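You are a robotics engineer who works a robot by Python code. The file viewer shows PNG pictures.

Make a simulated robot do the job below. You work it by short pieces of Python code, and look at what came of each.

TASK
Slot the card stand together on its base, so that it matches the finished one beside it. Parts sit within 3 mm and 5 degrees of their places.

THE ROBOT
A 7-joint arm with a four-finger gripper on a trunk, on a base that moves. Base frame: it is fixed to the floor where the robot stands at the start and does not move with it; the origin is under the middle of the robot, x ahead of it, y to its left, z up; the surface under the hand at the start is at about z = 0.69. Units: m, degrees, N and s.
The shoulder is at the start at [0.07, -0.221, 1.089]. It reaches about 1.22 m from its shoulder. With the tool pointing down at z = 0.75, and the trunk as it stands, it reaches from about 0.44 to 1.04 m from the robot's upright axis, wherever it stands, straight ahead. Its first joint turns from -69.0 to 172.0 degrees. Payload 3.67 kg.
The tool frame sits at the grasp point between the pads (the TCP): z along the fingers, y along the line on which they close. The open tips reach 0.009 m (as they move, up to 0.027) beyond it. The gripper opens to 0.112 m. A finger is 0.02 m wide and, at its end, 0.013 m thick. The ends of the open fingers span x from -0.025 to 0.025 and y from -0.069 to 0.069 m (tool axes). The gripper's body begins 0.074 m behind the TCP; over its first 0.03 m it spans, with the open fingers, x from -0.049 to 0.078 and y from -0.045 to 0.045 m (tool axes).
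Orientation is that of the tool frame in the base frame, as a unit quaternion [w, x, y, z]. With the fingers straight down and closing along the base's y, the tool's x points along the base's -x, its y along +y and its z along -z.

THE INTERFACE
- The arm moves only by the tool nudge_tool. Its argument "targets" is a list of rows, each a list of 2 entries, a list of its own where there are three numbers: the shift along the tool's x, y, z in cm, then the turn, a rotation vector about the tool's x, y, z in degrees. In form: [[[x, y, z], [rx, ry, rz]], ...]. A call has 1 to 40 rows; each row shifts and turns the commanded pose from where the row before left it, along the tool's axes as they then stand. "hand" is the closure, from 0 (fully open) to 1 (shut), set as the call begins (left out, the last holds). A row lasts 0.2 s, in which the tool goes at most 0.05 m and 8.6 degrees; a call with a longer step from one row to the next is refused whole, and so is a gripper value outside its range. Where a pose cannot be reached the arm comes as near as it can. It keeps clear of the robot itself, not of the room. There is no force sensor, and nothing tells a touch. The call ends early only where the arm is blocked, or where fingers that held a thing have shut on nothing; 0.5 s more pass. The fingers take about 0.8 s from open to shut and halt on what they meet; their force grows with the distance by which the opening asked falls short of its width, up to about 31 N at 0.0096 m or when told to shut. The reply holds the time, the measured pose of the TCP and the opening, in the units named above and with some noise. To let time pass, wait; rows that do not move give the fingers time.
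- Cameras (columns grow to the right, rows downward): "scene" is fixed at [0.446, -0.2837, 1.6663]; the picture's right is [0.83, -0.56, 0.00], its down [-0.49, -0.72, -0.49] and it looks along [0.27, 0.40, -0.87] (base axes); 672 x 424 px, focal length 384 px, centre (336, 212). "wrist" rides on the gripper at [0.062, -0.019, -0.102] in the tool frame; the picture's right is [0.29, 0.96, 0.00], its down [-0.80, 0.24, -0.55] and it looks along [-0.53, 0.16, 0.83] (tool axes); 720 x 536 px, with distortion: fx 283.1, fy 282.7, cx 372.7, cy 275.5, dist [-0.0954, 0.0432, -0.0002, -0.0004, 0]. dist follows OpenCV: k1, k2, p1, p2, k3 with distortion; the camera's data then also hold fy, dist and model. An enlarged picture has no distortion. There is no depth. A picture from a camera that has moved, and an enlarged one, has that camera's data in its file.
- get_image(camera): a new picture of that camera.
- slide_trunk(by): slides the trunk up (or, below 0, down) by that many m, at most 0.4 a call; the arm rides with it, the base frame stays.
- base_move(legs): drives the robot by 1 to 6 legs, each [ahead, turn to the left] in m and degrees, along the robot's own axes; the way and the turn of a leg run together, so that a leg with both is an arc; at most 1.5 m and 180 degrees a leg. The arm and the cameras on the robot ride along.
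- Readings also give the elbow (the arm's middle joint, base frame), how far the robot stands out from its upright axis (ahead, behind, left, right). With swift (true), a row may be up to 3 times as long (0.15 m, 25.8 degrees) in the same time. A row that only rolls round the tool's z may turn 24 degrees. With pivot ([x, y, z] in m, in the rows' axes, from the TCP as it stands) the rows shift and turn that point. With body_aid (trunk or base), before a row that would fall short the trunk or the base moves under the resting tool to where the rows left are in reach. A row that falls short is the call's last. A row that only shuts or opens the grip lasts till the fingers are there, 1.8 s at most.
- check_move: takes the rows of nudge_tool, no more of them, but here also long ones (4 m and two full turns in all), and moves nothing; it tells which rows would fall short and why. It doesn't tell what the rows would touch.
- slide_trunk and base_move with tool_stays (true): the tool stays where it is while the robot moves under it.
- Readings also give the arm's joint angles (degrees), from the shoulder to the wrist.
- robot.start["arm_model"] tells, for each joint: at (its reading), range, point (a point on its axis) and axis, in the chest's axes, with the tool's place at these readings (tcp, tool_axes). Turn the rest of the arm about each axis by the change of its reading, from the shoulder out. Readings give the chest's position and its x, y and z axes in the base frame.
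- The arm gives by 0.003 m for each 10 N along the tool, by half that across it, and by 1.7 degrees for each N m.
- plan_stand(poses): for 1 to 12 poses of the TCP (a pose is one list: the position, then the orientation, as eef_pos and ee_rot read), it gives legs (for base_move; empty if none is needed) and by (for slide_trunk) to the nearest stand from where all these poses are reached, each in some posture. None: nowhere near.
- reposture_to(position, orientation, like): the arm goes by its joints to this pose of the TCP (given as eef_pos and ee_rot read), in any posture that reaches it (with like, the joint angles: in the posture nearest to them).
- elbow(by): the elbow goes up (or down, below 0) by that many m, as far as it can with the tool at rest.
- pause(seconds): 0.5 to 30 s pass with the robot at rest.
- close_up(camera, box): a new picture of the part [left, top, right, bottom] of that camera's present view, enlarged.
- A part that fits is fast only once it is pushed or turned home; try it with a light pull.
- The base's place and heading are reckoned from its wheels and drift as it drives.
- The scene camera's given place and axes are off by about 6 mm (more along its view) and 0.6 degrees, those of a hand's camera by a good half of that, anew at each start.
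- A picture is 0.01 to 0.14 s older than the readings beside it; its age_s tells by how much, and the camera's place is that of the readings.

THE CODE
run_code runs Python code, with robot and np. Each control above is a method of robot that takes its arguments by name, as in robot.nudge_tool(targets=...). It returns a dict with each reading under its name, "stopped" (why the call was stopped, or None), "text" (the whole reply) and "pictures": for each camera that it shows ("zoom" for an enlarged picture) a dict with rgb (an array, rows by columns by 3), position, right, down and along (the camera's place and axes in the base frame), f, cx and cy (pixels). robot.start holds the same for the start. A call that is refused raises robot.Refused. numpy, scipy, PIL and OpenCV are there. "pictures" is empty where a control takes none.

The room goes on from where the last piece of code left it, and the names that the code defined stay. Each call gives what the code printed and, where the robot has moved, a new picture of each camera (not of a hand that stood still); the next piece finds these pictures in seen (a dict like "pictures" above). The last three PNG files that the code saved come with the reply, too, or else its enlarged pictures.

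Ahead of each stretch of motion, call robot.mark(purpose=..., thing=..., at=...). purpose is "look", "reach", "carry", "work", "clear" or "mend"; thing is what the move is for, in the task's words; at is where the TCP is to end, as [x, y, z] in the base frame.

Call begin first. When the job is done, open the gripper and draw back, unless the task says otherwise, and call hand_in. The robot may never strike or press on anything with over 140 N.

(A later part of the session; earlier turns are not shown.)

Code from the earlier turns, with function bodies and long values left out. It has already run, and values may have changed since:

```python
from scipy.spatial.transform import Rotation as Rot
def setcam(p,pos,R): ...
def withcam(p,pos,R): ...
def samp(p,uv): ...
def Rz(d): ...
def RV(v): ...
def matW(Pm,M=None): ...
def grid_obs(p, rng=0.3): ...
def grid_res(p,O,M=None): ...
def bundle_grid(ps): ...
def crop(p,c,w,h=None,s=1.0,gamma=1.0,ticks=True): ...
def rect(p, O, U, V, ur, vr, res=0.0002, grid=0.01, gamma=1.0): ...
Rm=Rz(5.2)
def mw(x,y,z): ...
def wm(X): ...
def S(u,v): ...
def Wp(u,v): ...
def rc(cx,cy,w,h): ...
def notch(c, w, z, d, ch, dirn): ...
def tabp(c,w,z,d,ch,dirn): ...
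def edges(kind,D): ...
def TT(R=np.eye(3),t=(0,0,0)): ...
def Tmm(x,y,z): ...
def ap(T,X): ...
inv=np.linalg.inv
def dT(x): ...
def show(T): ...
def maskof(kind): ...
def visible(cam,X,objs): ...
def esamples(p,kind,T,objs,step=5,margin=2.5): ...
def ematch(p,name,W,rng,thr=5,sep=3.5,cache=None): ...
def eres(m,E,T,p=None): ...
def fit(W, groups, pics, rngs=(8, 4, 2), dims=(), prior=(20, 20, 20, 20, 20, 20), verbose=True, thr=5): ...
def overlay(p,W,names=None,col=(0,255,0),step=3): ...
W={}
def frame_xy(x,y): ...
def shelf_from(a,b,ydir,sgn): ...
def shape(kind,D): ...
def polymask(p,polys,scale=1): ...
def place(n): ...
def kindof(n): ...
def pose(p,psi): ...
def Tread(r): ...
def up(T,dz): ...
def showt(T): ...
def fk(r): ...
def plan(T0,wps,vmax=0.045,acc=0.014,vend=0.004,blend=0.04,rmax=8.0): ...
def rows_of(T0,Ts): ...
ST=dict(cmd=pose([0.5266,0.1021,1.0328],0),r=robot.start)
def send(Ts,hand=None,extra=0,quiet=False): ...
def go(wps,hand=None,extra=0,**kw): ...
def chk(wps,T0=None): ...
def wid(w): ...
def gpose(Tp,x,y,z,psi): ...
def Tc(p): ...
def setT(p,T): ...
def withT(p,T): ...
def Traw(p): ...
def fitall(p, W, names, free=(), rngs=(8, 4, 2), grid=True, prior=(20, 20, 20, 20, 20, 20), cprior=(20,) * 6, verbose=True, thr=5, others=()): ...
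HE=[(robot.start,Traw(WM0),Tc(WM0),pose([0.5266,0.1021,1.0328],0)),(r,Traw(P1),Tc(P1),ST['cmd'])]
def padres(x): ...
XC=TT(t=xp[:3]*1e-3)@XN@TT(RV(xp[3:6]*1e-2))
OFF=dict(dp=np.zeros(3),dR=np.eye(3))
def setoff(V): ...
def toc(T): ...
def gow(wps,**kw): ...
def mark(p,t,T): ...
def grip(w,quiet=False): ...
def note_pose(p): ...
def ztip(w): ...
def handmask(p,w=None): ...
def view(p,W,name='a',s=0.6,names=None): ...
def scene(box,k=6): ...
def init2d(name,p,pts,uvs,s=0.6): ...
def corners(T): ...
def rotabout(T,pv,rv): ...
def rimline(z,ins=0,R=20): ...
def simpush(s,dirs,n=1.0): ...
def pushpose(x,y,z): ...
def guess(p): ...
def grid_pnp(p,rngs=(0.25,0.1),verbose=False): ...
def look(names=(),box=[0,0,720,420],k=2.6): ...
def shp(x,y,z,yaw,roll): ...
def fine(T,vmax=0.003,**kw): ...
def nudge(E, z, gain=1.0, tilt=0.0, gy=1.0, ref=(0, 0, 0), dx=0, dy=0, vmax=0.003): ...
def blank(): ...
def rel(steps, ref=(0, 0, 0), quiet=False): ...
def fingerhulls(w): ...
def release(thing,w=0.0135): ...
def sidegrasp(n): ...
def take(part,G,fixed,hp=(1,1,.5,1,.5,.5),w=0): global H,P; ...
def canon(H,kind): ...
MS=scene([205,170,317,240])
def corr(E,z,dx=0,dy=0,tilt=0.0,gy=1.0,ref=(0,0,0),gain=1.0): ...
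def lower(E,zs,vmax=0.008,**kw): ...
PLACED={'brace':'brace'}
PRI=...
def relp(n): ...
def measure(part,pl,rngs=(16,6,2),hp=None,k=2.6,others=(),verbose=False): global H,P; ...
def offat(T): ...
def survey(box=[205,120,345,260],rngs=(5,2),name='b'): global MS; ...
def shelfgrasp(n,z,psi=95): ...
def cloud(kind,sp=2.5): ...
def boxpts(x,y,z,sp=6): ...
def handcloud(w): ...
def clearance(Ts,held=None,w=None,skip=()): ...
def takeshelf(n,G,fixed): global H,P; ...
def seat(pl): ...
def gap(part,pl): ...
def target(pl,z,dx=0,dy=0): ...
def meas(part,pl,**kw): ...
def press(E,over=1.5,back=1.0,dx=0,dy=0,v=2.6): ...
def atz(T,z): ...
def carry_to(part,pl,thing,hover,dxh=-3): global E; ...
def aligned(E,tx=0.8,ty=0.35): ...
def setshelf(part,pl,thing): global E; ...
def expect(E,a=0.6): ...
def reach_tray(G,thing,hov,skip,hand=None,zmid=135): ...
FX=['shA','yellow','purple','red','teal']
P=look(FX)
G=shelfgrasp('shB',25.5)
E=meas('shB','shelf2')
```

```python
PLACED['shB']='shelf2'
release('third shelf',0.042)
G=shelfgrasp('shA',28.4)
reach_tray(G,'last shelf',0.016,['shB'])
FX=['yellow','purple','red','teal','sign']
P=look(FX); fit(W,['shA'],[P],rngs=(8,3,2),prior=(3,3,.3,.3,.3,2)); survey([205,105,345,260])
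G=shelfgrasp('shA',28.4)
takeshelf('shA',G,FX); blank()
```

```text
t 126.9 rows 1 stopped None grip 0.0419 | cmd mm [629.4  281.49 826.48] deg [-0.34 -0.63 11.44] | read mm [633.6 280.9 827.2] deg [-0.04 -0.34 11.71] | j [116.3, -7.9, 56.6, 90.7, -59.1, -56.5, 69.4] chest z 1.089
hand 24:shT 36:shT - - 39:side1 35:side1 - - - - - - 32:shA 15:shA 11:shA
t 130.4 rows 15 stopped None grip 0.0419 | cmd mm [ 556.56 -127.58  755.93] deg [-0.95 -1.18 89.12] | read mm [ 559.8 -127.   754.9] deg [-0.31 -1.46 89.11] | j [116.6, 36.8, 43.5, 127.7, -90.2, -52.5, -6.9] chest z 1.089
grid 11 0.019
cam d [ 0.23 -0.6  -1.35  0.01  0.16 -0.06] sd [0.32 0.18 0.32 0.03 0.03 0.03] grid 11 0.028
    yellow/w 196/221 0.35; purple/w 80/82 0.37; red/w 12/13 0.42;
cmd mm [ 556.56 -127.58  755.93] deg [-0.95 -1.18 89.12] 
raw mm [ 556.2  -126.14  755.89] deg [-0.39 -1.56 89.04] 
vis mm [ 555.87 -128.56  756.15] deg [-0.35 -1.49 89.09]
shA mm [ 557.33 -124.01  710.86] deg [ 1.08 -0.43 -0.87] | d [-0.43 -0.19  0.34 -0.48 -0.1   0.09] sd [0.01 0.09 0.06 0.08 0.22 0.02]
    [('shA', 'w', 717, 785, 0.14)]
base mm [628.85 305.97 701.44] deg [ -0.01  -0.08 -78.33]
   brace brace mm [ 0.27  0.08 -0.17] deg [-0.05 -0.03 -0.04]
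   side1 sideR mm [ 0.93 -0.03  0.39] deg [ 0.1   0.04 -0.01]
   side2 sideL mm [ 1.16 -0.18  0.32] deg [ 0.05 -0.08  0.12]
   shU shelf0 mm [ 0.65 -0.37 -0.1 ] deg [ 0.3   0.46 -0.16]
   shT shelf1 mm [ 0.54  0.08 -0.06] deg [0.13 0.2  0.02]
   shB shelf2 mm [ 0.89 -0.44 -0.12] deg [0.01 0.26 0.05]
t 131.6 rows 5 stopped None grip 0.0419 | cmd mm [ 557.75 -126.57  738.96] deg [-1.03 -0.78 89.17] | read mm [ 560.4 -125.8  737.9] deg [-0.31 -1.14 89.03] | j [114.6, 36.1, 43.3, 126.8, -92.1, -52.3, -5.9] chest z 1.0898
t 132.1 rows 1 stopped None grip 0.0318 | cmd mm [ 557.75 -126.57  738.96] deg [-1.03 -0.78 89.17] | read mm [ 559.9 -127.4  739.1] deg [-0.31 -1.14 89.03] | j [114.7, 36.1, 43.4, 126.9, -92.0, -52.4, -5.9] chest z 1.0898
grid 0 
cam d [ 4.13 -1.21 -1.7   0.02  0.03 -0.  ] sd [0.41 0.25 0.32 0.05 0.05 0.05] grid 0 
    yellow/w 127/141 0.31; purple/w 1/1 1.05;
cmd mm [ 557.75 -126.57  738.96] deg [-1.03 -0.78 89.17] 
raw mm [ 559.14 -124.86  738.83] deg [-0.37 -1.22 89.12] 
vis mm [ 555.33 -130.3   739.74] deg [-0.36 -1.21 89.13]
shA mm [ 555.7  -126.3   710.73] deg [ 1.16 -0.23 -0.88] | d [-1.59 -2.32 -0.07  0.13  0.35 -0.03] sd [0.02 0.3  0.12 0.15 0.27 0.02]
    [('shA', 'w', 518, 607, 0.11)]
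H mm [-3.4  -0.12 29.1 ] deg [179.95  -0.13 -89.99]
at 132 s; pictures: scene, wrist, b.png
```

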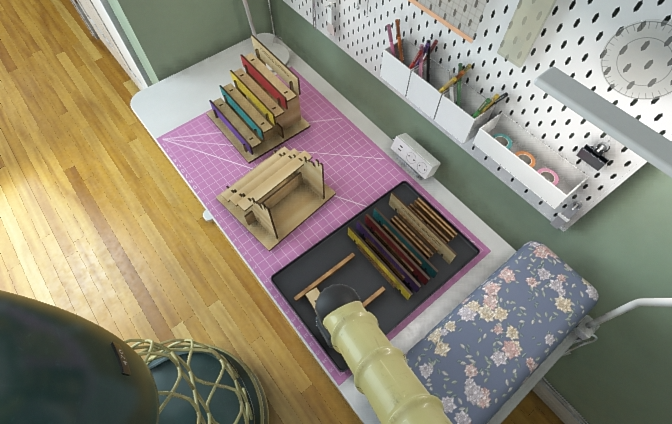

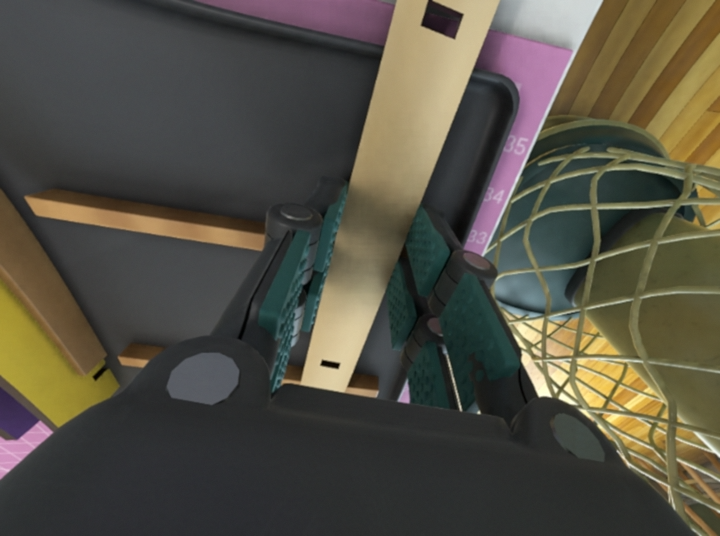

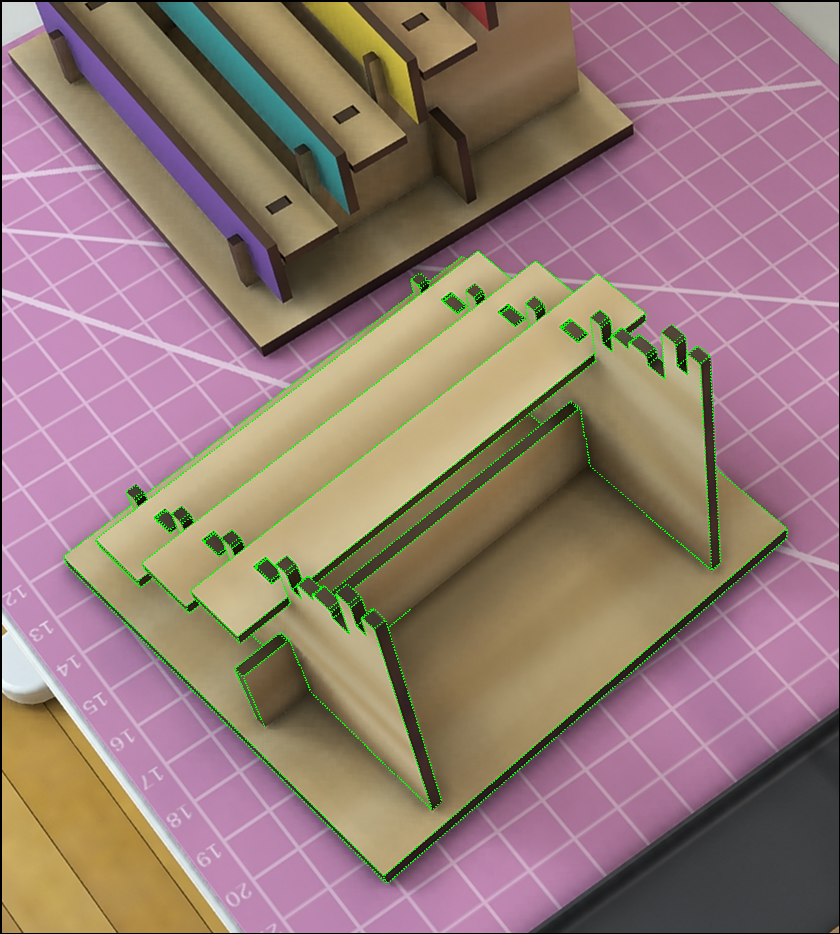

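```python
HE.pop(); OFF['raw']=np.array([-0.0005,0.0005,0.0008])
carry_to('shA','shelf3','last shelf',13)
lower(expect(E,0.5),[7.7],dx=-0.2,gy=1,vmax=0.003)
E=meas('shA','shelf3')
if aligned(E,0.9,0.35): setshelf('shA','shelf3','last shelf')
```

```text
hand - - - - - - - - - - - - - - - - -
held - - - - - - - - - - - 27:side2 21:side1 20:side1 5:side2 3:side2 3:side2
t 135.9 rows 17 stopped None grip 0.0318 | cmd mm [638.05 236.99 880.04] deg [-0.38 -0.52 11.59] | read mm [641.7 236.8 875.7] deg [-0.24 -0.09 11.71] | j [120.8, -3.0, 56.5, 94.5, -56.3, -57.8, 66.3] chest z 1.0898
grid 332 base 99/218 0.04; side1 374/626 0.16; side2 43/122 0.24; shU 23/162 0.06; shT 263/311 0.13; shB 327/449 0.14; shA 432/609 0.09;
base mm [628.81 305.99 701.4 ] deg [ -0.04  -0.08 -78.35] cmd-vis [-2.12 -1.16  2.53]
H mm [-3.5  -0.08 29.25] deg [179.99  -0.26 -90.02] 
ERR mm [-0.86  0.85 10.03] deg [0.09 0.12 0.07]
SEAT mm [-1.71  1.14  9.65] deg [ 0.07  0.04 -0.01] spread -0.15 near [-1.74  1.06  9.54] far [-1.69  1.21  9.76]
expect 9 mm [-2.34  0.75 11.17] deg [0.07 0.04 0.02]
t 136.7 rows 3 stopped None grip 0.0318 | cmd mm [637.74 234.73 876.58] deg [-0.38 -0.52 11.57] | read mm [641.7 233.6 874. ] deg [-0.24 -0.09 11.71] | j [120.8, -2.9, 56.3, 94.9, -56.4, -57.5, 66.4] chest z 1.0896
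grid 315 base 136/157 0.05; brace 10/14 0.11; side1 368/667 0.17; side2 53/126 0.18; shU 124/160 0.04; shT 156/202 0.07; shB 393/457 0.08; shA 428/608 0.07;
base mm [628.87 306.01 701.43] deg [ -0.03  -0.09 -78.35] cmd-vis [-1.3  -0.94  1.38]
H mm [-3.51 -0.03 29.23] deg [179.97  -0.25 -90.05] 
ERR mm [ 1.33 -0.79  7.71] deg [0.05 0.12 0.1 ]
SEAT mm [ 0.43 -0.44  7.34] deg [0.03 0.03 0.01] spread -0.19 near [ 0.45 -0.53  7.29] far [ 0.42 -0.34  7.38]
at 137 s; pictures: scene, wrist
```

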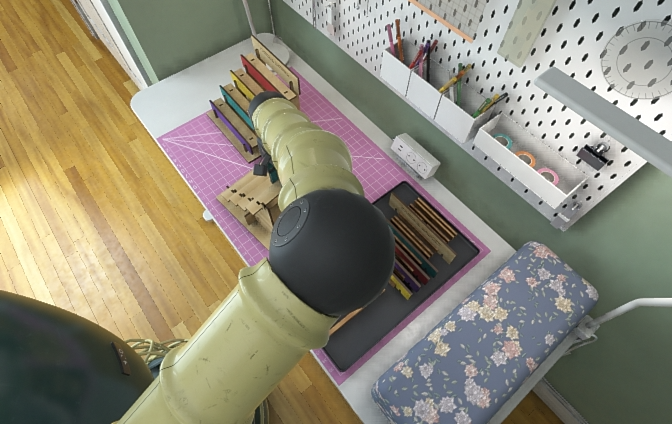

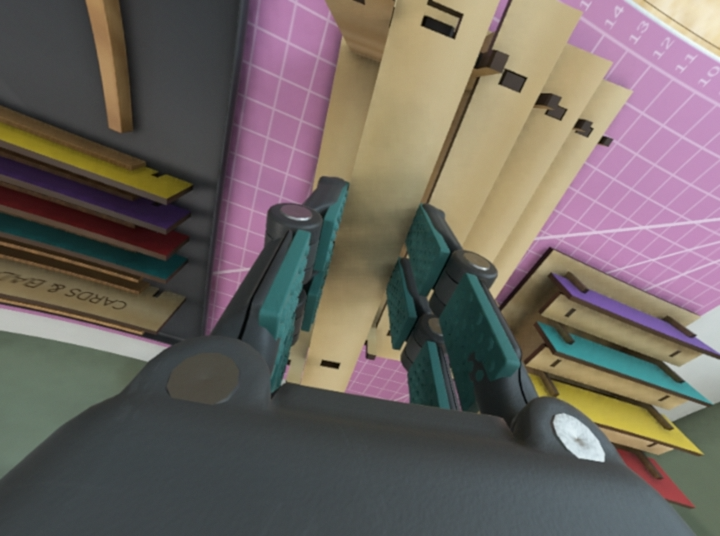

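```python
rel([(-0.1,0.15,-0.7),(-0.15,0.25,-1.8),(-0.15,0.25,-3.4)])
E=meas('shA','shelf3')
if E[2,3]<0.005 and abs(E[2,1])<0.008: setshelf('shA','shelf3','last shelf')
```

```text
t 137.5 rows 3 stopped None grip 0.0318 | cmd mm [637.96 234.92 873.18] deg [-0.38 -0.52 11.57] | read mm [642.  233.9 871.1] deg [-0.19  0.37 11.71] | j [120.6, -2.9, 56.2, 94.7, -56.3, -57.6, 66.2] chest z 1.0897
grid 315 base 81/84 0.04; brace 11/15 0.04; side1 366/670 0.15; side2 59/142 0.20; shU 141/161 0.04; shT 157/202 0.07; shB 391/452 0.07; shA 413/609 0.07;
base mm [628.89 306.01 701.44] deg [ -0.03  -0.09 -78.35] cmd-vis [-1.44 -0.54  0.17]
H mm [-3.5  -0.04 29.21] deg [179.95  -0.24 -90.05] 
ERR mm [ 1.6  -0.61  5.51] deg [-0.23  0.09  0.1 ]
SEAT mm [ 0.7  -0.21  5.14] deg [-0.25 -0.    0.01] spread -0.20 near [ 0.71 -0.3   5.54] far [ 0.69 -0.11  4.75]
at 138 s; pictures: scene, wrist
```

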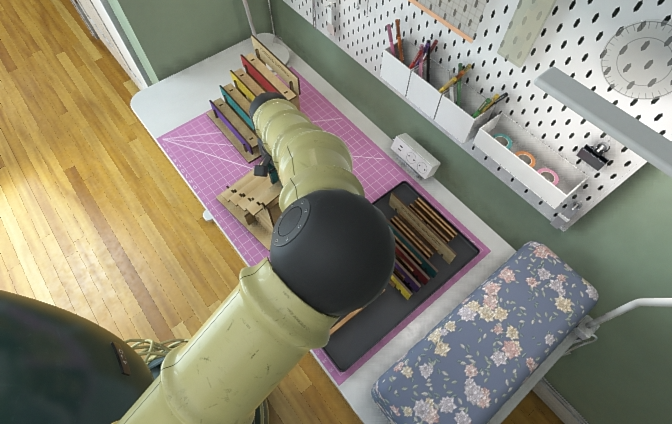

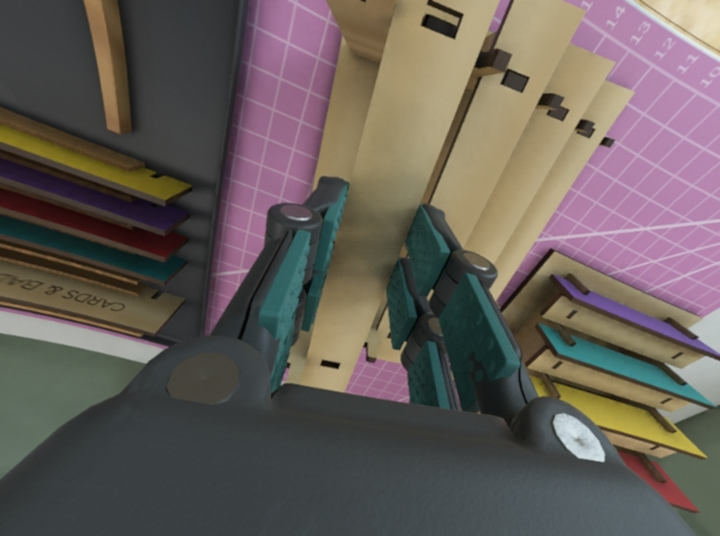

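```python
rel([(-0.3,0.2,-0.4),(-0.5,0.25,-1.2),(-0.5,0.25,-2.2)])
E=meas('shA','shelf3')
if E[2,3]<0.0045 and abs(E[2,1])<0.008: setshelf('shA','shelf3','last shelf')
```

```text
t 138.4 rows 3 stopped None grip 0.0318 | cmd mm [638.1  235.46 870.98] deg [-0.38 -0.52 11.57] | read mm [642.7 234.1 872.6] deg [-0.19  0.37 11.71] | j [120.5, -3.0, 56.2, 94.5, -56.3, -57.7, 66.1] chest z 1.0897
grid 309 base 89/96 0.04; brace 6/15 0.09; side1 366/671 0.16; side2 56/141 0.16; shU 137/161 0.04; shT 155/202 0.07; shB 394/459 0.06; shA 413/609 0.07;
base mm [628.94 306.02 701.44] deg [ -0.13  -0.09 -78.37] cmd-vis [-2.15 -0.21 -2.03]
H mm [-3.5  -0.04 29.21] deg [179.95  -0.23 -90.05] 
ERR mm [ 1.61 -0.02  5.51] deg [-0.12  0.03  0.12]
SEAT mm [ 0.71 -0.34  5.13] deg [-0.14 -0.06 -0.03] spread -0.01 near [ 0.67 -0.34  5.35] far [ 0.75 -0.34  4.91]
at 138 s; pictures: scene, wrist
```

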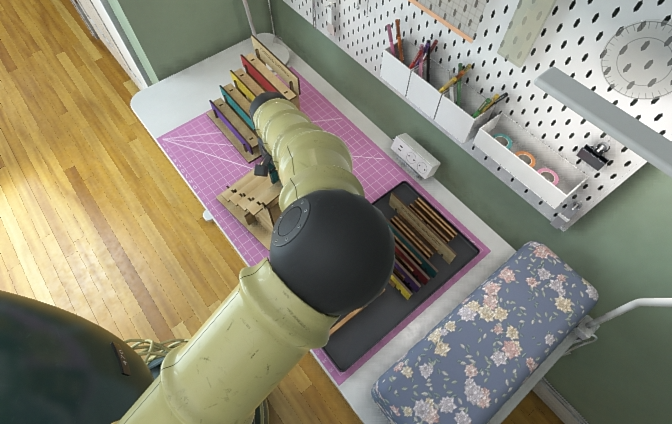

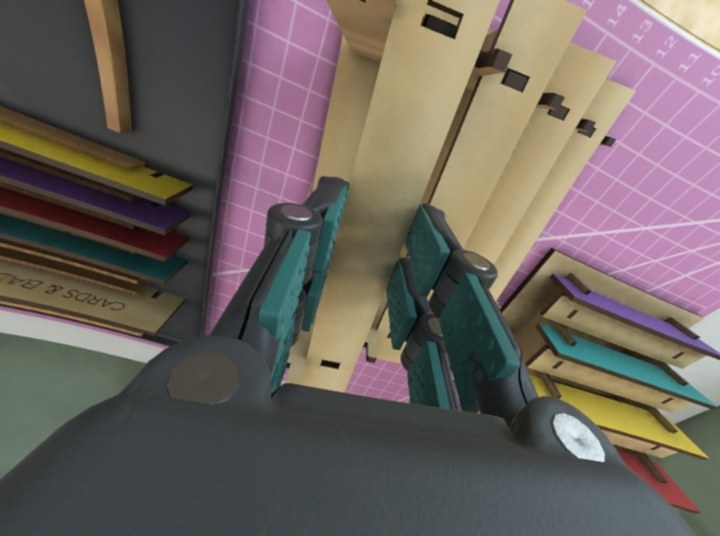

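```python
mark('mend','last shelf, caught on its tabs',target('shelf3',0))
rel([(-0.1,0,1.8),(-0.3,0,3.2),(-0.5,0,3.4)])
E=meas('shA','shelf3')
```

```text
t 139.4 rows 3 stopped None grip 0.0318 | cmd mm [638.01 235.96 874.38] deg [-0.38 -0.52 11.57] | read mm [642.5 234.6 873.3] deg [-0.11  0.01 11.71] | j [120.8, -3.0, 56.2, 94.6, -56.2, -57.5, 66.1] chest z 1.0896
grid 319 base 161/164 0.06; brace 3/6 0.05; side1 360/649 0.15; side2 48/129 0.19; shU 141/161 0.04; shT 158/204 0.06; shB 390/448 0.05; shA 461/609 0.07;
base mm [628.88 306.03 701.45] deg [ -0.04  -0.09 -78.32] cmd-vis [-2.49 -0.23 -0.68]
H mm [-3.5  -0.03 29.22] deg [179.93  -0.25 -90.06] 
ERR mm [1.13 0.66 7.56] deg [0.01 0.11 0.09]
SEAT mm [0.21 1.01 7.18] deg [-0.    0.02  0.02] spread -0.16 near [0.25 0.93 7.18] far [0.18 1.09 7.17]
at 139 s; pictures: scene, wrist
```

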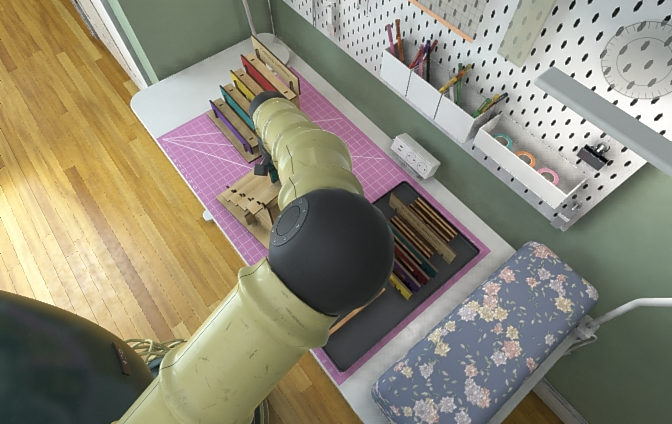

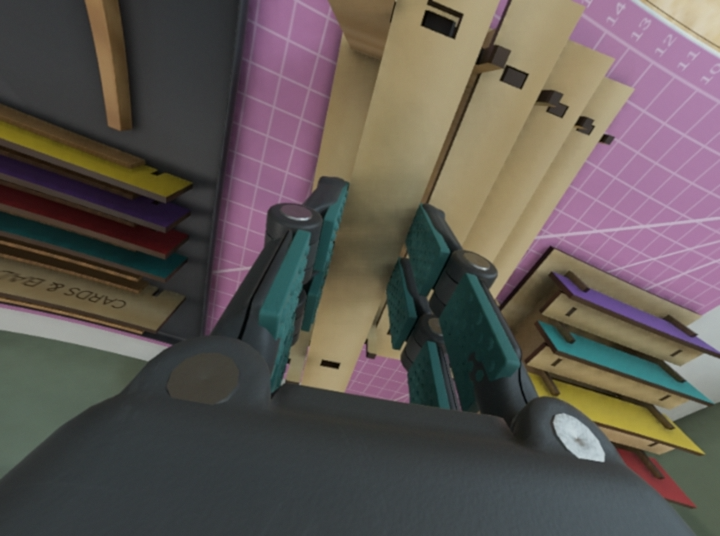

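```python
rel([(-0.2,-0.2,-0.6),(-0.35,-0.3,-1.6),(-0.4,-0.3,-2.8)])
E=meas('shA','shelf3')
if E[2,3]<0.0047 and abs(E[2,1])<0.006: setshelf('shA','shelf3','last shelf')
```

```text
t 140.3 rows 3 stopped None grip 0.0318 | cmd mm [637.63 236.28 871.58] deg [-0.38 -0.52 11.57] | read mm [642.3 235.3 871.2] deg [-0.11  0.01 11.71] | j [120.7, -3.2, 56.0, 94.6, -56.3, -57.3, 66.2] chest z 1.0896
grid 314 base 85/86 0.03; brace 6/7 0.06; side1 369/655 0.16; side2 105/143 0.21; shU 145/161 0.04; shT 155/205 0.06; shB 391/451 0.05; shA 503/592 0.09;
base mm [628.9  306.02 701.44] deg [ -0.03  -0.09 -78.34] cmd-vis [-2.29 -0.54 -0.67]
H mm [-3.5  -0.06 29.21] deg [179.94  -0.28 -90.04] 
ERR mm [0.4  0.26 4.74] deg [-0.    0.14  0.08]
SEAT mm [-0.49  0.79  4.37] deg [-0.02  0.05 -0.01] spread -0.37 near [-0.5   0.61  4.4 ] far [-0.48  0.98  4.35]
t 141.2 rows 4 stopped None grip 0.0318 | cmd mm [637.29 235.95 866.01] deg [-0.38 -0.52 11.57] | read mm [640.8 234.5 865.8] deg [-0.22  0.14 11.71] | j [120.5, -3.4, 55.8, 94.6, -56.2, -57.0, 66.3] chest z 1.0897
grid 313 base 84/87 0.04; brace 6/9 0.04; side1 400/694 0.15; side2 115/170 0.22; shU 142/161 0.04; shT 162/208 0.07; shB 392/455 0.06; shA 445/548 0.05;
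base mm [628.85 306.01 701.5 ] deg [  0.05  -0.1  -78.34] cmd-vis [-1.31 -0.87 -1.18]
H mm [-2.7  -0.09 28.93] deg [-179.83   -0.24  -90.01] 
ERR mm [ 0.18 -1.68 -0.09] deg [0.01 0.09 0.05]
SEAT mm [-0.37  0.24 -0.45] deg [-0.01 -0.01  0.03] spread -0.60 near [-0.31 -0.06 -0.43] far [-0.42  0.55 -0.46]
at 141 s; pictures: scene, wrist
```

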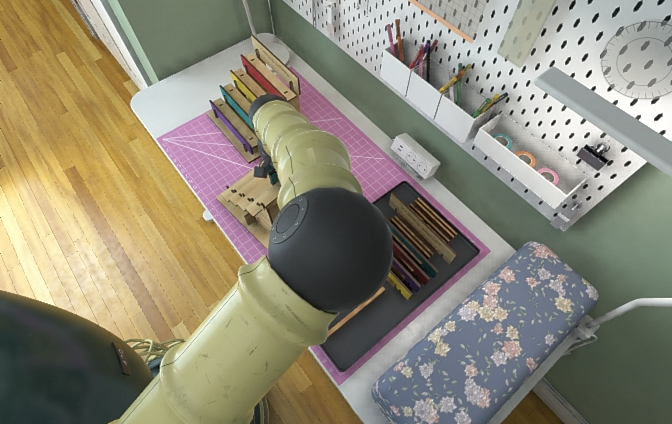

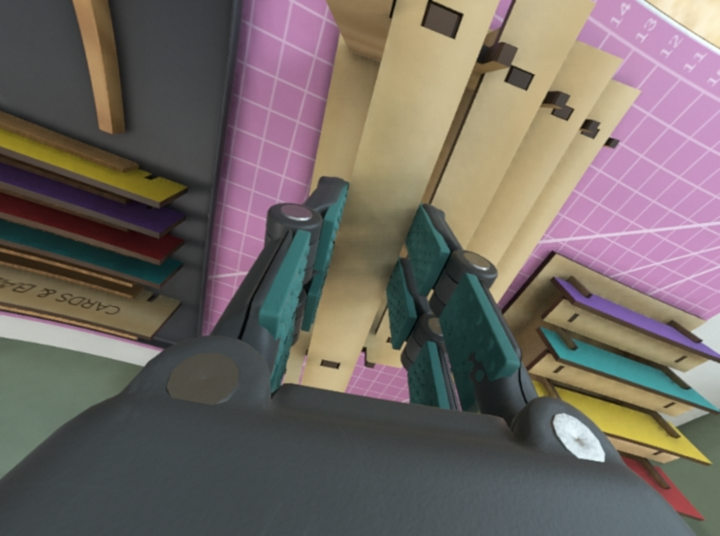

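```python
PLACED['shA']='shelf3'
release('last shelf',0.040)
def railgrasp(n,z=60.6): return TT(Rm,W[n][1][:3,3])@pose([0,-0.004,z*1e-3],90)
G=railgrasp('purple'); offat(G)
A=up(ST['cmd'],0.022)
go([A],acc=0.01,vend=0.008)
mid=TT(t=W['base'][1][:3,0]*0.10)@up(A,0.012); mid[:3,:3]=Rz(20)@mid[:3,:3]
Ts=plan(ST['cmd'],[mid,toc(up(G,0.06)),toc(up(G,0.019))],blend=[0.06,0.025]); c=clearance(Ts,w=15)
assert c>0.002
mark('reach','purple rail',G); send(Ts,hand=wid(0.015))
P=look(['yellow','purple','red','teal','sign']); survey([205,105,345,260],rngs=(8,4,2))
take('purple',G,['yellow','red','teal','sign'],hp=(1,1,.3,.3,2,1)); view(P,W)
```

```text
t 141.9 rows 1 stopped None grip 0.0396 | cmd mm [637.29 235.95 866.01] deg [-0.38 -0.52 11.57] | read mm [641.  235.8 864. ] deg [-0.22  0.14 11.71] | j [120.4, -3.4, 55.7, 94.6, -56.3, -56.9, 66.2] chest z 1.0896
t 142.9 rows 3 stopped None grip 0.0396 | cmd mm [637.29 235.95 888.01] deg [-0.38 -0.52 11.57] | read mm [642.2 235.7 886.4] deg [-0.22  0.14 11.71] | j [121.5, -2.8, 57.0, 94.5, -55.4, -58.6, 65.8] chest z 1.088
hand 14:shA 15:shA 18:shA 31:shA - - - - - - - - 28:purple 11:purple 8:purple
t 146.1 rows 15 stopped None grip 0.0156 | cmd mm [778.52 -37.27 777.18] deg [-0.48  0.25 95.22] | read mm [781.8 -37.9 772.6] deg [ 0.08 -0.08 95.27] | j [106.4, 23.1, 55.6, 92.9, -74.3, -62.4, -34.0] chest z 1.0895
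grid 15 0.012
cam d [-0.53 -0.13 -0.1   0.    0.01 -0.01] sd [0.03 0.07 0.05 0.02 0.01 0.01] grid 16 0.035
    yellow/w 258/436 0.16; purple/w 404/549 0.44; red/w 246/267 0.64; teal/w 276/299 0.66; sign/w 444/488 0.29;
cmd mm [778.52 -37.27 777.18] deg [-0.48  0.25 95.22] 
raw mm [780.06 -37.22 772.96] deg [ 0.11 -0.12 95.27] 
vis mm [781.16 -37.32 773.21] deg [ 0.09 -0.08 95.26]
base mm [628.85 305.93 701.5 ] deg [  0.05  -0.09 -78.36]
   brace brace mm [ 0.06 -1.91 -0.18] deg [-0.04  0.33 -0.12]
   side1 sideR mm [0.5  0.04 0.41] deg [ 0.02  0.07 -0.02]
   side2 sideL mm [ 0.98 -0.3   0.3 ] deg [-0.02 -0.08  0.1 ]
   shU shelf0 mm [ 0.3  -0.4  -0.11] deg [ 0.31  0.45 -0.23]
   shT shelf1 mm [ 0.47 -0.1   0.32] deg [ 0.19  0.33 -0.07]
   shB shelf2 mm [ 0.63 -0.56 -0.05] deg [ 0.23  0.49 -0.16]
   shA shelf3 mm [ 0.16 -0.75  0.03] deg [0.05 0.08 0.02]
t 147.2 rows 4 stopped None grip 0.0156 | cmd mm [777.32 -36.83 760.2 ] deg [-0.57  0.33 95.16] | read mm [779.4 -38.3 757.2] deg [ 0.08  0.08 95.27] | j [105.7, 22.7, 54.7, 92.9, -75.0, -61.2, -33.6] chest z 1.0895
t 147.8 rows 1 stopped None grip 0.006 | cmd mm [777.32 -36.83 760.2 ] deg [-0.57  0.33 95.16] | read mm [781.6 -36.6 757.4] deg [ 0.08 -0.08 95.27] | j [105.7, 22.7, 54.7, 92.8, -74.9, -61.2, -33.7] chest z 1.0895
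grid 0 
cam d [ 2.19 -0.55 -0.24  0.11 -0.21  0.2 ] sd [0.04 0.05 0.04 0.03 0.02 0.02] grid 0 
    yellow/w 251/413 0.15; red/w 249/280 0.63; teal/w 295/312 0.93; sign/w 306/421 0.22;
cmd mm [777.32 -36.83 760.2 ] deg [-0.57  0.33 95.16] 
raw mm [780.16 -35.55 757.3 ] deg [ 0.13 -0.14 95.43] 
vis mm [779.71 -37.03 757.38] deg [ 0.08 -0.09 95.27]
purple mm [779.64 -32.99 696.12] deg [-0.1  -0.19  5.29] | d [ 0.03 -0.1   0.5  -0.29 -0.33  0.18] sd [0.05 0.11 0.27 0.27 0.08 0.05]
    [('purple', 'w', 254, 354, 0.23)]
H mm [-3.93 -0.38 61.26] deg [179.81   0.27 -90.03]
at 148 s; pictures: scene, wrist, b.png, a.png
```

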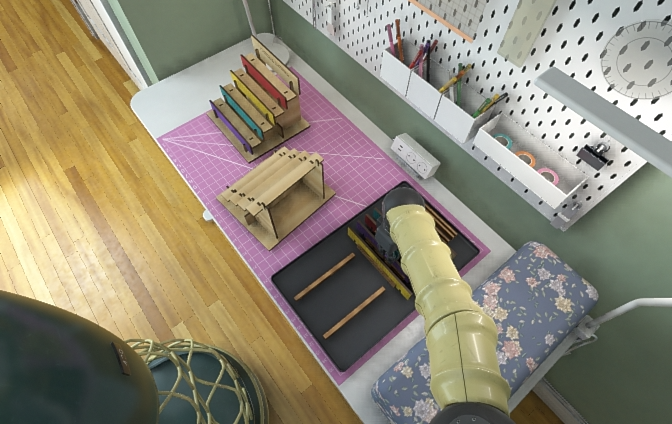

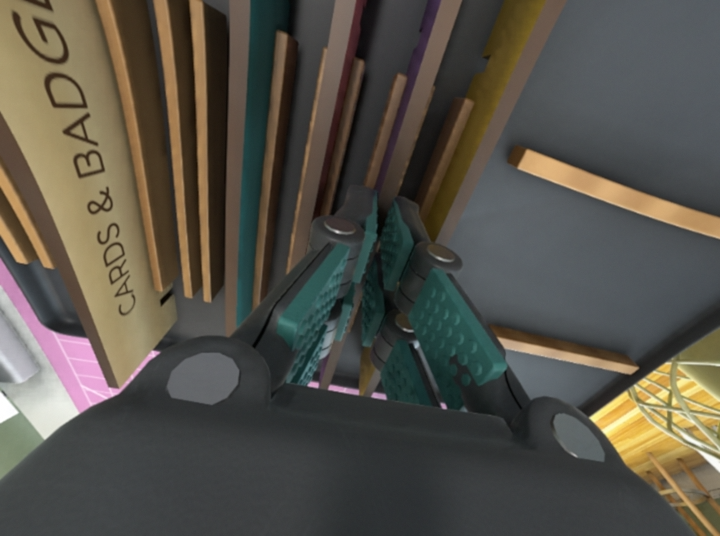

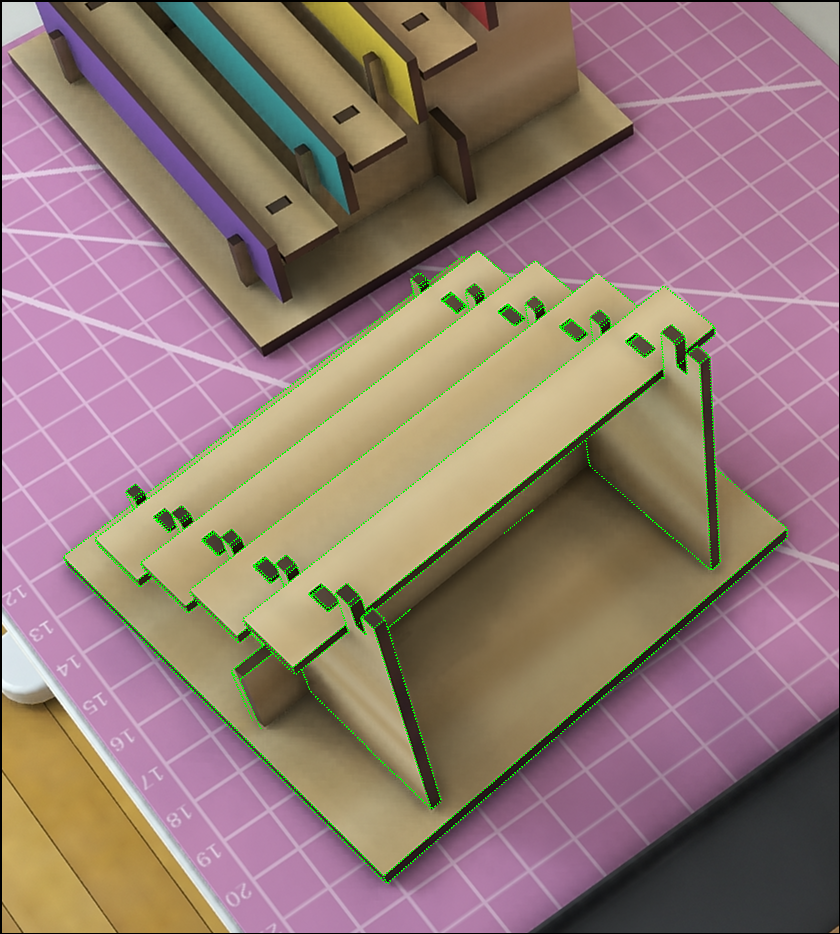

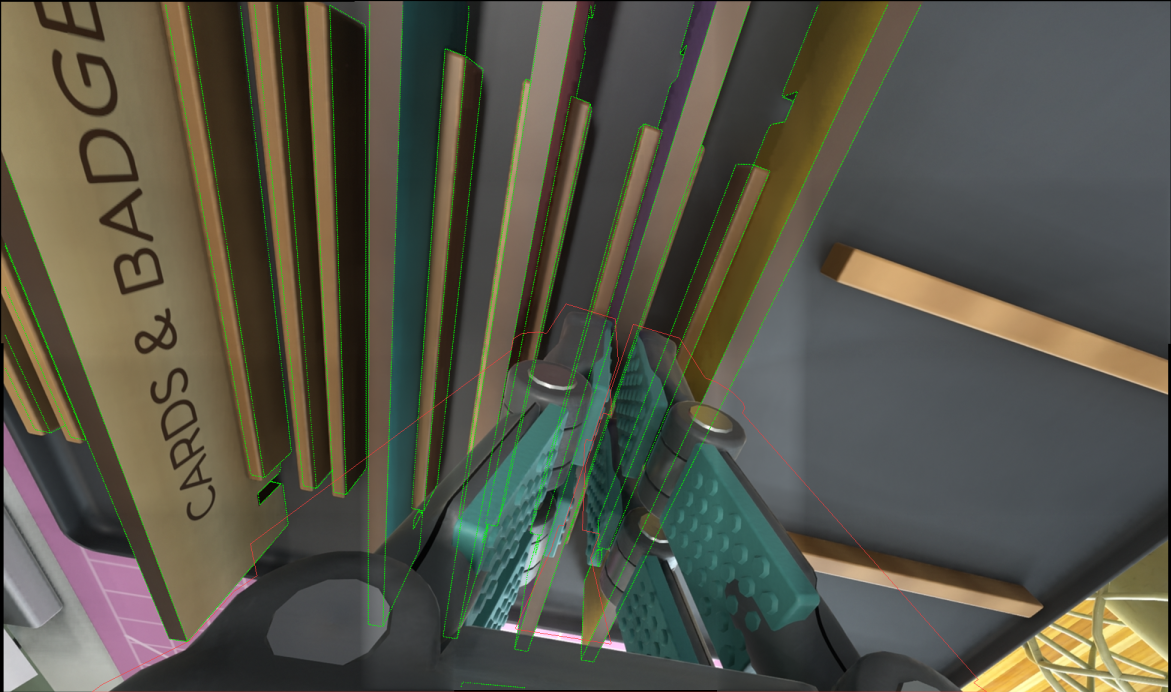

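```python
W['brace']=('brace',W['base'][1]@place('brace')); fit(W,['brace'],[MS],rngs=(4,2),prior=PRI['brace']); print(show(relp('brace')))
carry_to('purple','rail0','purple rail',39,dxh=-1.5)
view(P,W,'b')
lower(expect(E,0.5),[34,15.5],dx=-0.1,gy=1,vmax=0.007)
E=meas('purple','rail0')
```

```text
brace mm [632.9  286.22 701.53] deg [  0.05  -0.04 -78.31] | d [ 0.07 -0.02 -0.    0.    0.08  0.09] sd [0.11 0.12 0.05 0.05 0.53 0.22]
    [('brace', 's', 72, 119, 0.05)]
mm [ 0.07 -0.02 -0.  ] deg [0.   0.05 0.05]
hand 9:yellow 13:yellow 36:yellow - - - - - - - - - - - - - - - - - 39:shT 38:shT
held 23:yellow 24:yellow 23:yellow 36:yellow - - - - - - - 28:side2 21:side2 20:side1 30:side1 - - - - 29:shU 11:shU 7:shU
t 152.7 rows 22 stopped None grip 0.006 | cmd mm [604.39 396.72 809.64] deg [-0.12 -0.69 11.44] | read mm [609.  396.1 811.5] deg [ 0.34 -0.04 11.71] | j [112.9, -19.2, 58.4, 78.7, -56.3, -59.2, 70.4] chest z 1.0894
grid 255 base 121/124 0.05; brace 320/339 0.04; side1 163/278 0.11; side2 226/289 0.14; shU 154/281 0.08; shT 401/427 0.07; shB 558/578 0.05; shA 9/9 0.03; purple 373/419 0.04;
base mm [629.28 305.97 701.49] deg [ -0.07  -0.06 -78.31] cmd-vis [-1.38 -1.19 -2.89]
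H mm [-4.03 -0.38 60.81] deg [179.75   0.21 -90.08] 
ERR mm [ 1.09 -0.45 42.14] deg [-0.19  0.1   0.03]
SEAT mm [ 1.01 -0.45 41.8 ] deg [-0.08  0.04  0.08] spread 0.08 near [ 1.13 -0.4  41.92] far [ 0.89 -0.49 41.68]
expect 4 mm [ 0.8  -0.32 41.27] deg [-0.08  0.04  0.08]
t 154.3 rows 7 stopped None grip 0.006 | cmd mm [604.5  397.64 783.87] deg [-0.12 -0.69 11.36] | read mm [606.8 398.5 783.6] deg [ 0.23 -0.02 11.71] | j [109.0, -19.0, 59.3, 77.9, -60.8, -60.0, 72.2] chest z 1.0885
grid 214 base 131/135 0.05; brace 347/375 0.04; side1 115/220 0.31; side2 51/81 0.09; shU 190/262 0.08; shT 431/459 0.07; shB 353/375 0.06; purple 327/420 0.04;
base mm [629.35 305.97 701.45] deg [ -0.08  -0.05 -78.32] cmd-vis [-0.41 -2.88 -0.41]
H mm [-4.08 -0.37 60.65] deg [179.7    0.16 -90.08] 
ERR mm [-1.65 -0.81 14.07] deg [-0.28  0.09  0.04]
SEAT mm [-1.68 -0.44 13.73] deg [-0.16  0.04  0.06] spread 0.23 near [-1.59 -0.33 13.99] far [-1.77 -0.55 13.48]
at 154 s; pictures: scene, wrist, b.png
```

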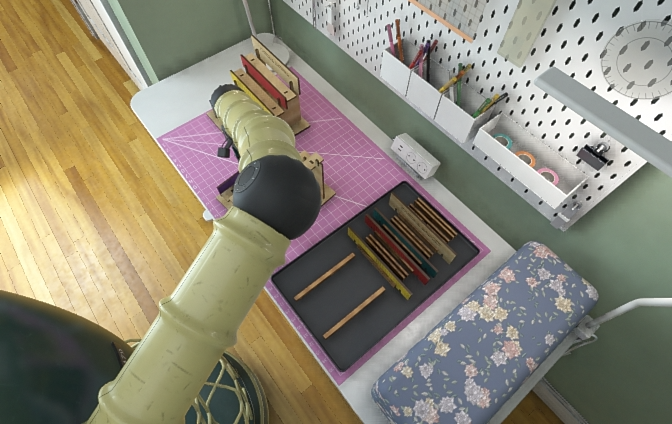

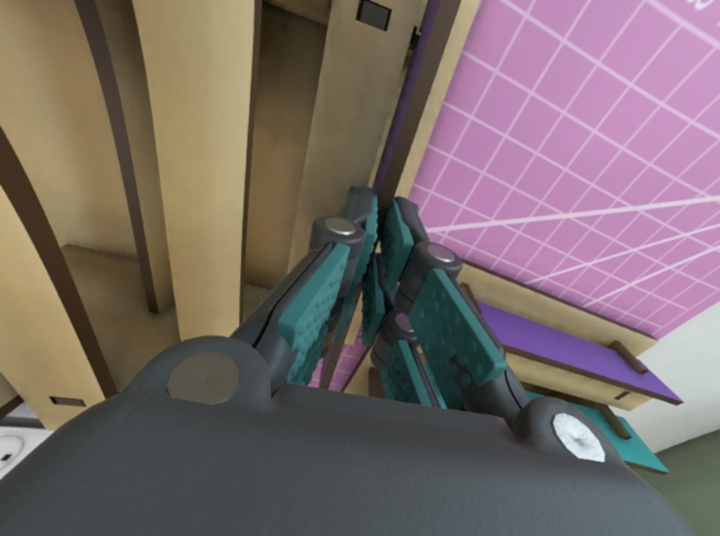

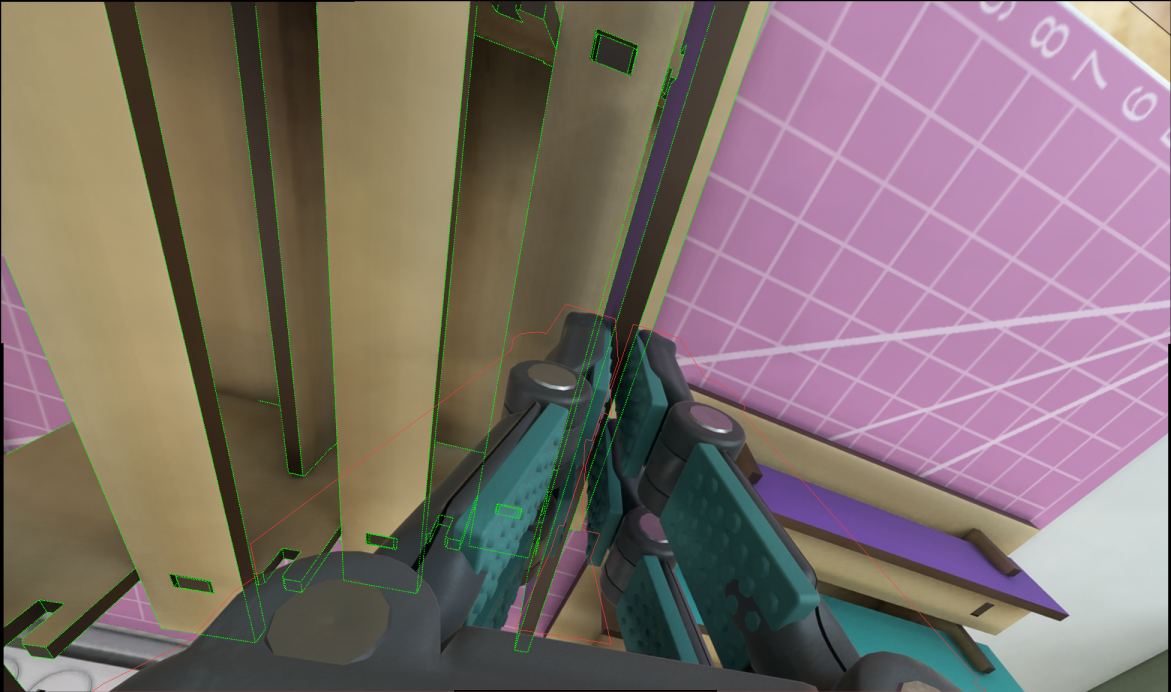

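```python
rel([(0.5,0.1,0.1),(1.1,0.2,0.0)])
E=meas('purple','rail0')
def setrail(part,pl,thing,mid=9):
    global E
    mark('work',thing+', pressed into its notches',target(pl,0))
    z=E[2,3]*1000-mid; dx,dy=-E[0,3]*400,-E[1,3]*400
    rel([(dx*.6,dy*.6,-z*0.2),(dx,dy,-z*0.55),(dx,dy,-z)]); E=meas(part,pl)
    if E[2,3]*1000<mid+2.3 and abs(E[2,1])<0.009: press(E,over=1.3,back=0,v=3.5); E=meas(part,pl)
    else: print('NOT IN')
if aligned(E,0.6,0.6): setrail('purple','rail0','purple rail')
```

```text
t 154.8 rows 2 stopped None grip 0.006 | cmd mm [604.91 396.6  783.87] deg [-0.12 -0.69 11.36] | read mm [607.5 395.3 784.9] deg [ 0.34 -0.04 11.71] | j [109.2, -18.8, 59.3, 78.1, -60.8, -59.9, 72.2] chest z 1.0885
grid 215 base 130/135 0.04; brace 344/374 0.04; side1 133/226 0.28; side2 59/95 0.08; shU 190/263 0.08; shT 427/452 0.07; shB 386/405 0.04; purple 298/415 0.03;
base mm [629.09 305.9  701.47] deg [ -0.06  -0.03 -78.32] cmd-vis [-0.42 -2.23 -1.3 ]
H mm [-3.92 -0.36 60.63] deg [179.68   0.15 -90.08] 
ERR mm [ 0.04 -0.59 14.9 ] deg [-0.28  0.1   0.04]
SEAT mm [ 0.08 -0.12 14.58] deg [-0.17  0.07  0.02] spread 0.24 near [ 0.11 -0.01 14.85] far [ 0.05 -0.24 14.32]
t 155.7 rows 3 stopped None grip 0.006 | cmd mm [604.95 396.64 778.29] deg [-0.12 -0.69 11.36] | read mm [608.  396.  778.9] deg [ 0.24  0.09 11.71] | j [108.9, -19.0, 58.9, 78.0, -60.8, -59.6, 72.2] chest z 1.0885
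grid 209 base 197/205 0.09; brace 353/372 0.04; side1 134/210 0.34; side2 45/81 0.15; shU 131/258 0.06; shT 431/459 0.07; shB 294/315 0.05; purple 202/393 0.04;
base mm [628.85 305.76 701.47] deg [ -0.03   0.06 -78.36] cmd-vis [-0.61 -2.01 -1.26]
H mm [-3.89 -0.3  60.6 ] deg [179.69   0.05 -90.08] 
ERR mm [ 0.09 -0.26  9.17] deg [-0.35  0.1   0.08]
SEAT mm [0.04 0.09 8.88] deg [-0.23  0.16 -0.01] spread -0.10 near [0.02 0.04 9.24] far [0.05 0.13 8.51]
t 156.7 rows 4 stopped None grip 0.006 | cmd mm [604.94 396.65 768.11] deg [-0.12 -0.69 11.36] | read mm [608.6 395.9 768.8] deg [ 0.34 -0.03 11.59] | j [108.4, -19.3, 58.2, 77.9, -61.0, -58.8, 72.3] chest z 1.0886
grid 199 base 175/185 0.09; brace 364/380 0.06; side1 124/180 0.25; side2 45/66 0.16; shU 209/250 0.05; shT 438/471 0.06; shB 166/167 0.04; purple 243/388 0.06;
base mm [628.99 305.84 701.42] deg [ -0.01   0.02 -78.34] cmd-vis [-0.54 -1.97 -2.27]
H mm [-4.17  0.45 60.16] deg [179.65  -1.   -90.08] 
ERR mm [-0.59 -0.03  0.58] deg [-0.26  1.2   0.04]
SEAT mm [-0.71  0.3   0.29] deg [-0.15  1.22  0.02] spread -0.15 near [-0.67  0.23  0.53] far [-0.75  0.38  0.06]
at 157 s; pictures: scene, wrist
```

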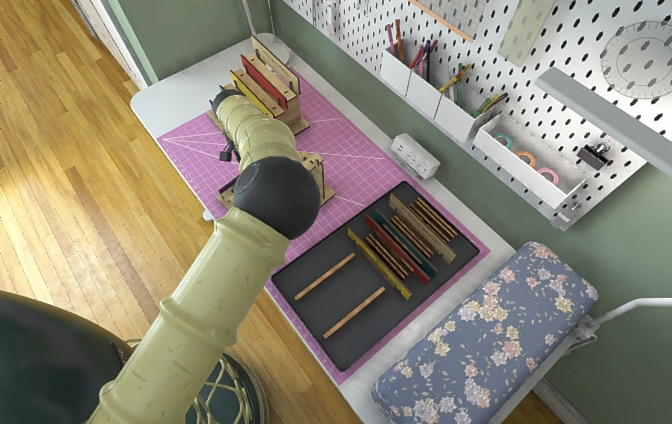

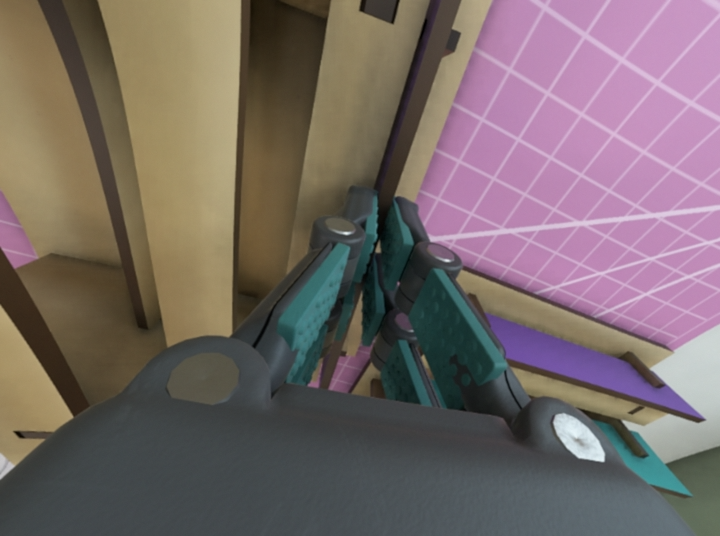

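```python
def reach_rack(G,thing,hov,skip=()):
    offat(G); C_=ST['cmd']; bx=W['base'][1][:3,0]
    xb=ap(inv(W['base'][1]),C_[:3,3])[0]; z=(C_[2,3]-0.6925)*1000; zz=max(205,z+32)
    A=TT(t=bx*max(0,0.005-xb)*0.35)@atz(C_,zz)
    mid=TT(t=bx*(0.17-xb))@atz(C_,zz); mid[:3,:3]=Rz(30)@mid[:3,:3]
    w0=[up(C_,0.025)] if zz-z>50 else []
    Ts=plan(C_,w0+[A,mid,toc(up(G,hov+0.04)),toc(up(G,hov))],blend=[0.01]*len(w0)+[(zz-z)*0.5e-3,0.06,0.025]); c=clearance(Ts,skip=skip)
    assert c>0.001,'path too close'
    mark('reach',thing,G); r=send(Ts); assert not r['stopped']
def resetnom(*ns):
    for n in ns: W[n]=(W[n][0],W['base'][1]@place(PLACED[n])@Tmm(0 if n=='brace' else 0.4,0,0))
PLACED['purple']='rail0'
release('purple rail',0.015)
G=railgrasp('teal'); reach_rack(G,'teal rail',0.019,['purple'])
P=look(['yellow','red','teal','sign']); resetnom('brace','purple'); survey([205,105,345,260],rngs=(6,3,2))
take('teal',G,['yellow','red','sign'],hp=(1,1,.3,.3,2,1)); blank()
```

```text
t 157.6 rows 1 stopped None grip 0.0147 | cmd mm [604.94 396.65 768.11] deg [-0.12 -0.69 11.36] | read mm [608.1 396.6 769. ] deg [ 0.1  -0.13 11.25] | j [108.5, -19.4, 58.1, 77.9, -60.9, -58.8, 72.6] chest z 1.0885
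hand 0:shU 11:shU 24:shT 38:shT - 27:shA 23:shA 23:shA 23:shA - - - - - - - 28:teal 11:teal 8:teal
Traceback (most recent call last):
  File "code90", line 15, in <module>
    G=railgrasp('teal'); reach_rack(G,'teal rail',0.019,['purple'])
                         ~~~~~~~~~~^^^^^^^^^^^^^^^^^^^^^^^^^^^^^^^^
  File "code90", line 9, in reach_rack
    assert c>0.001,'path too close'
           ^^^^^^^
AssertionError: path too close
at 158 s; pictures: scene, wrist
```

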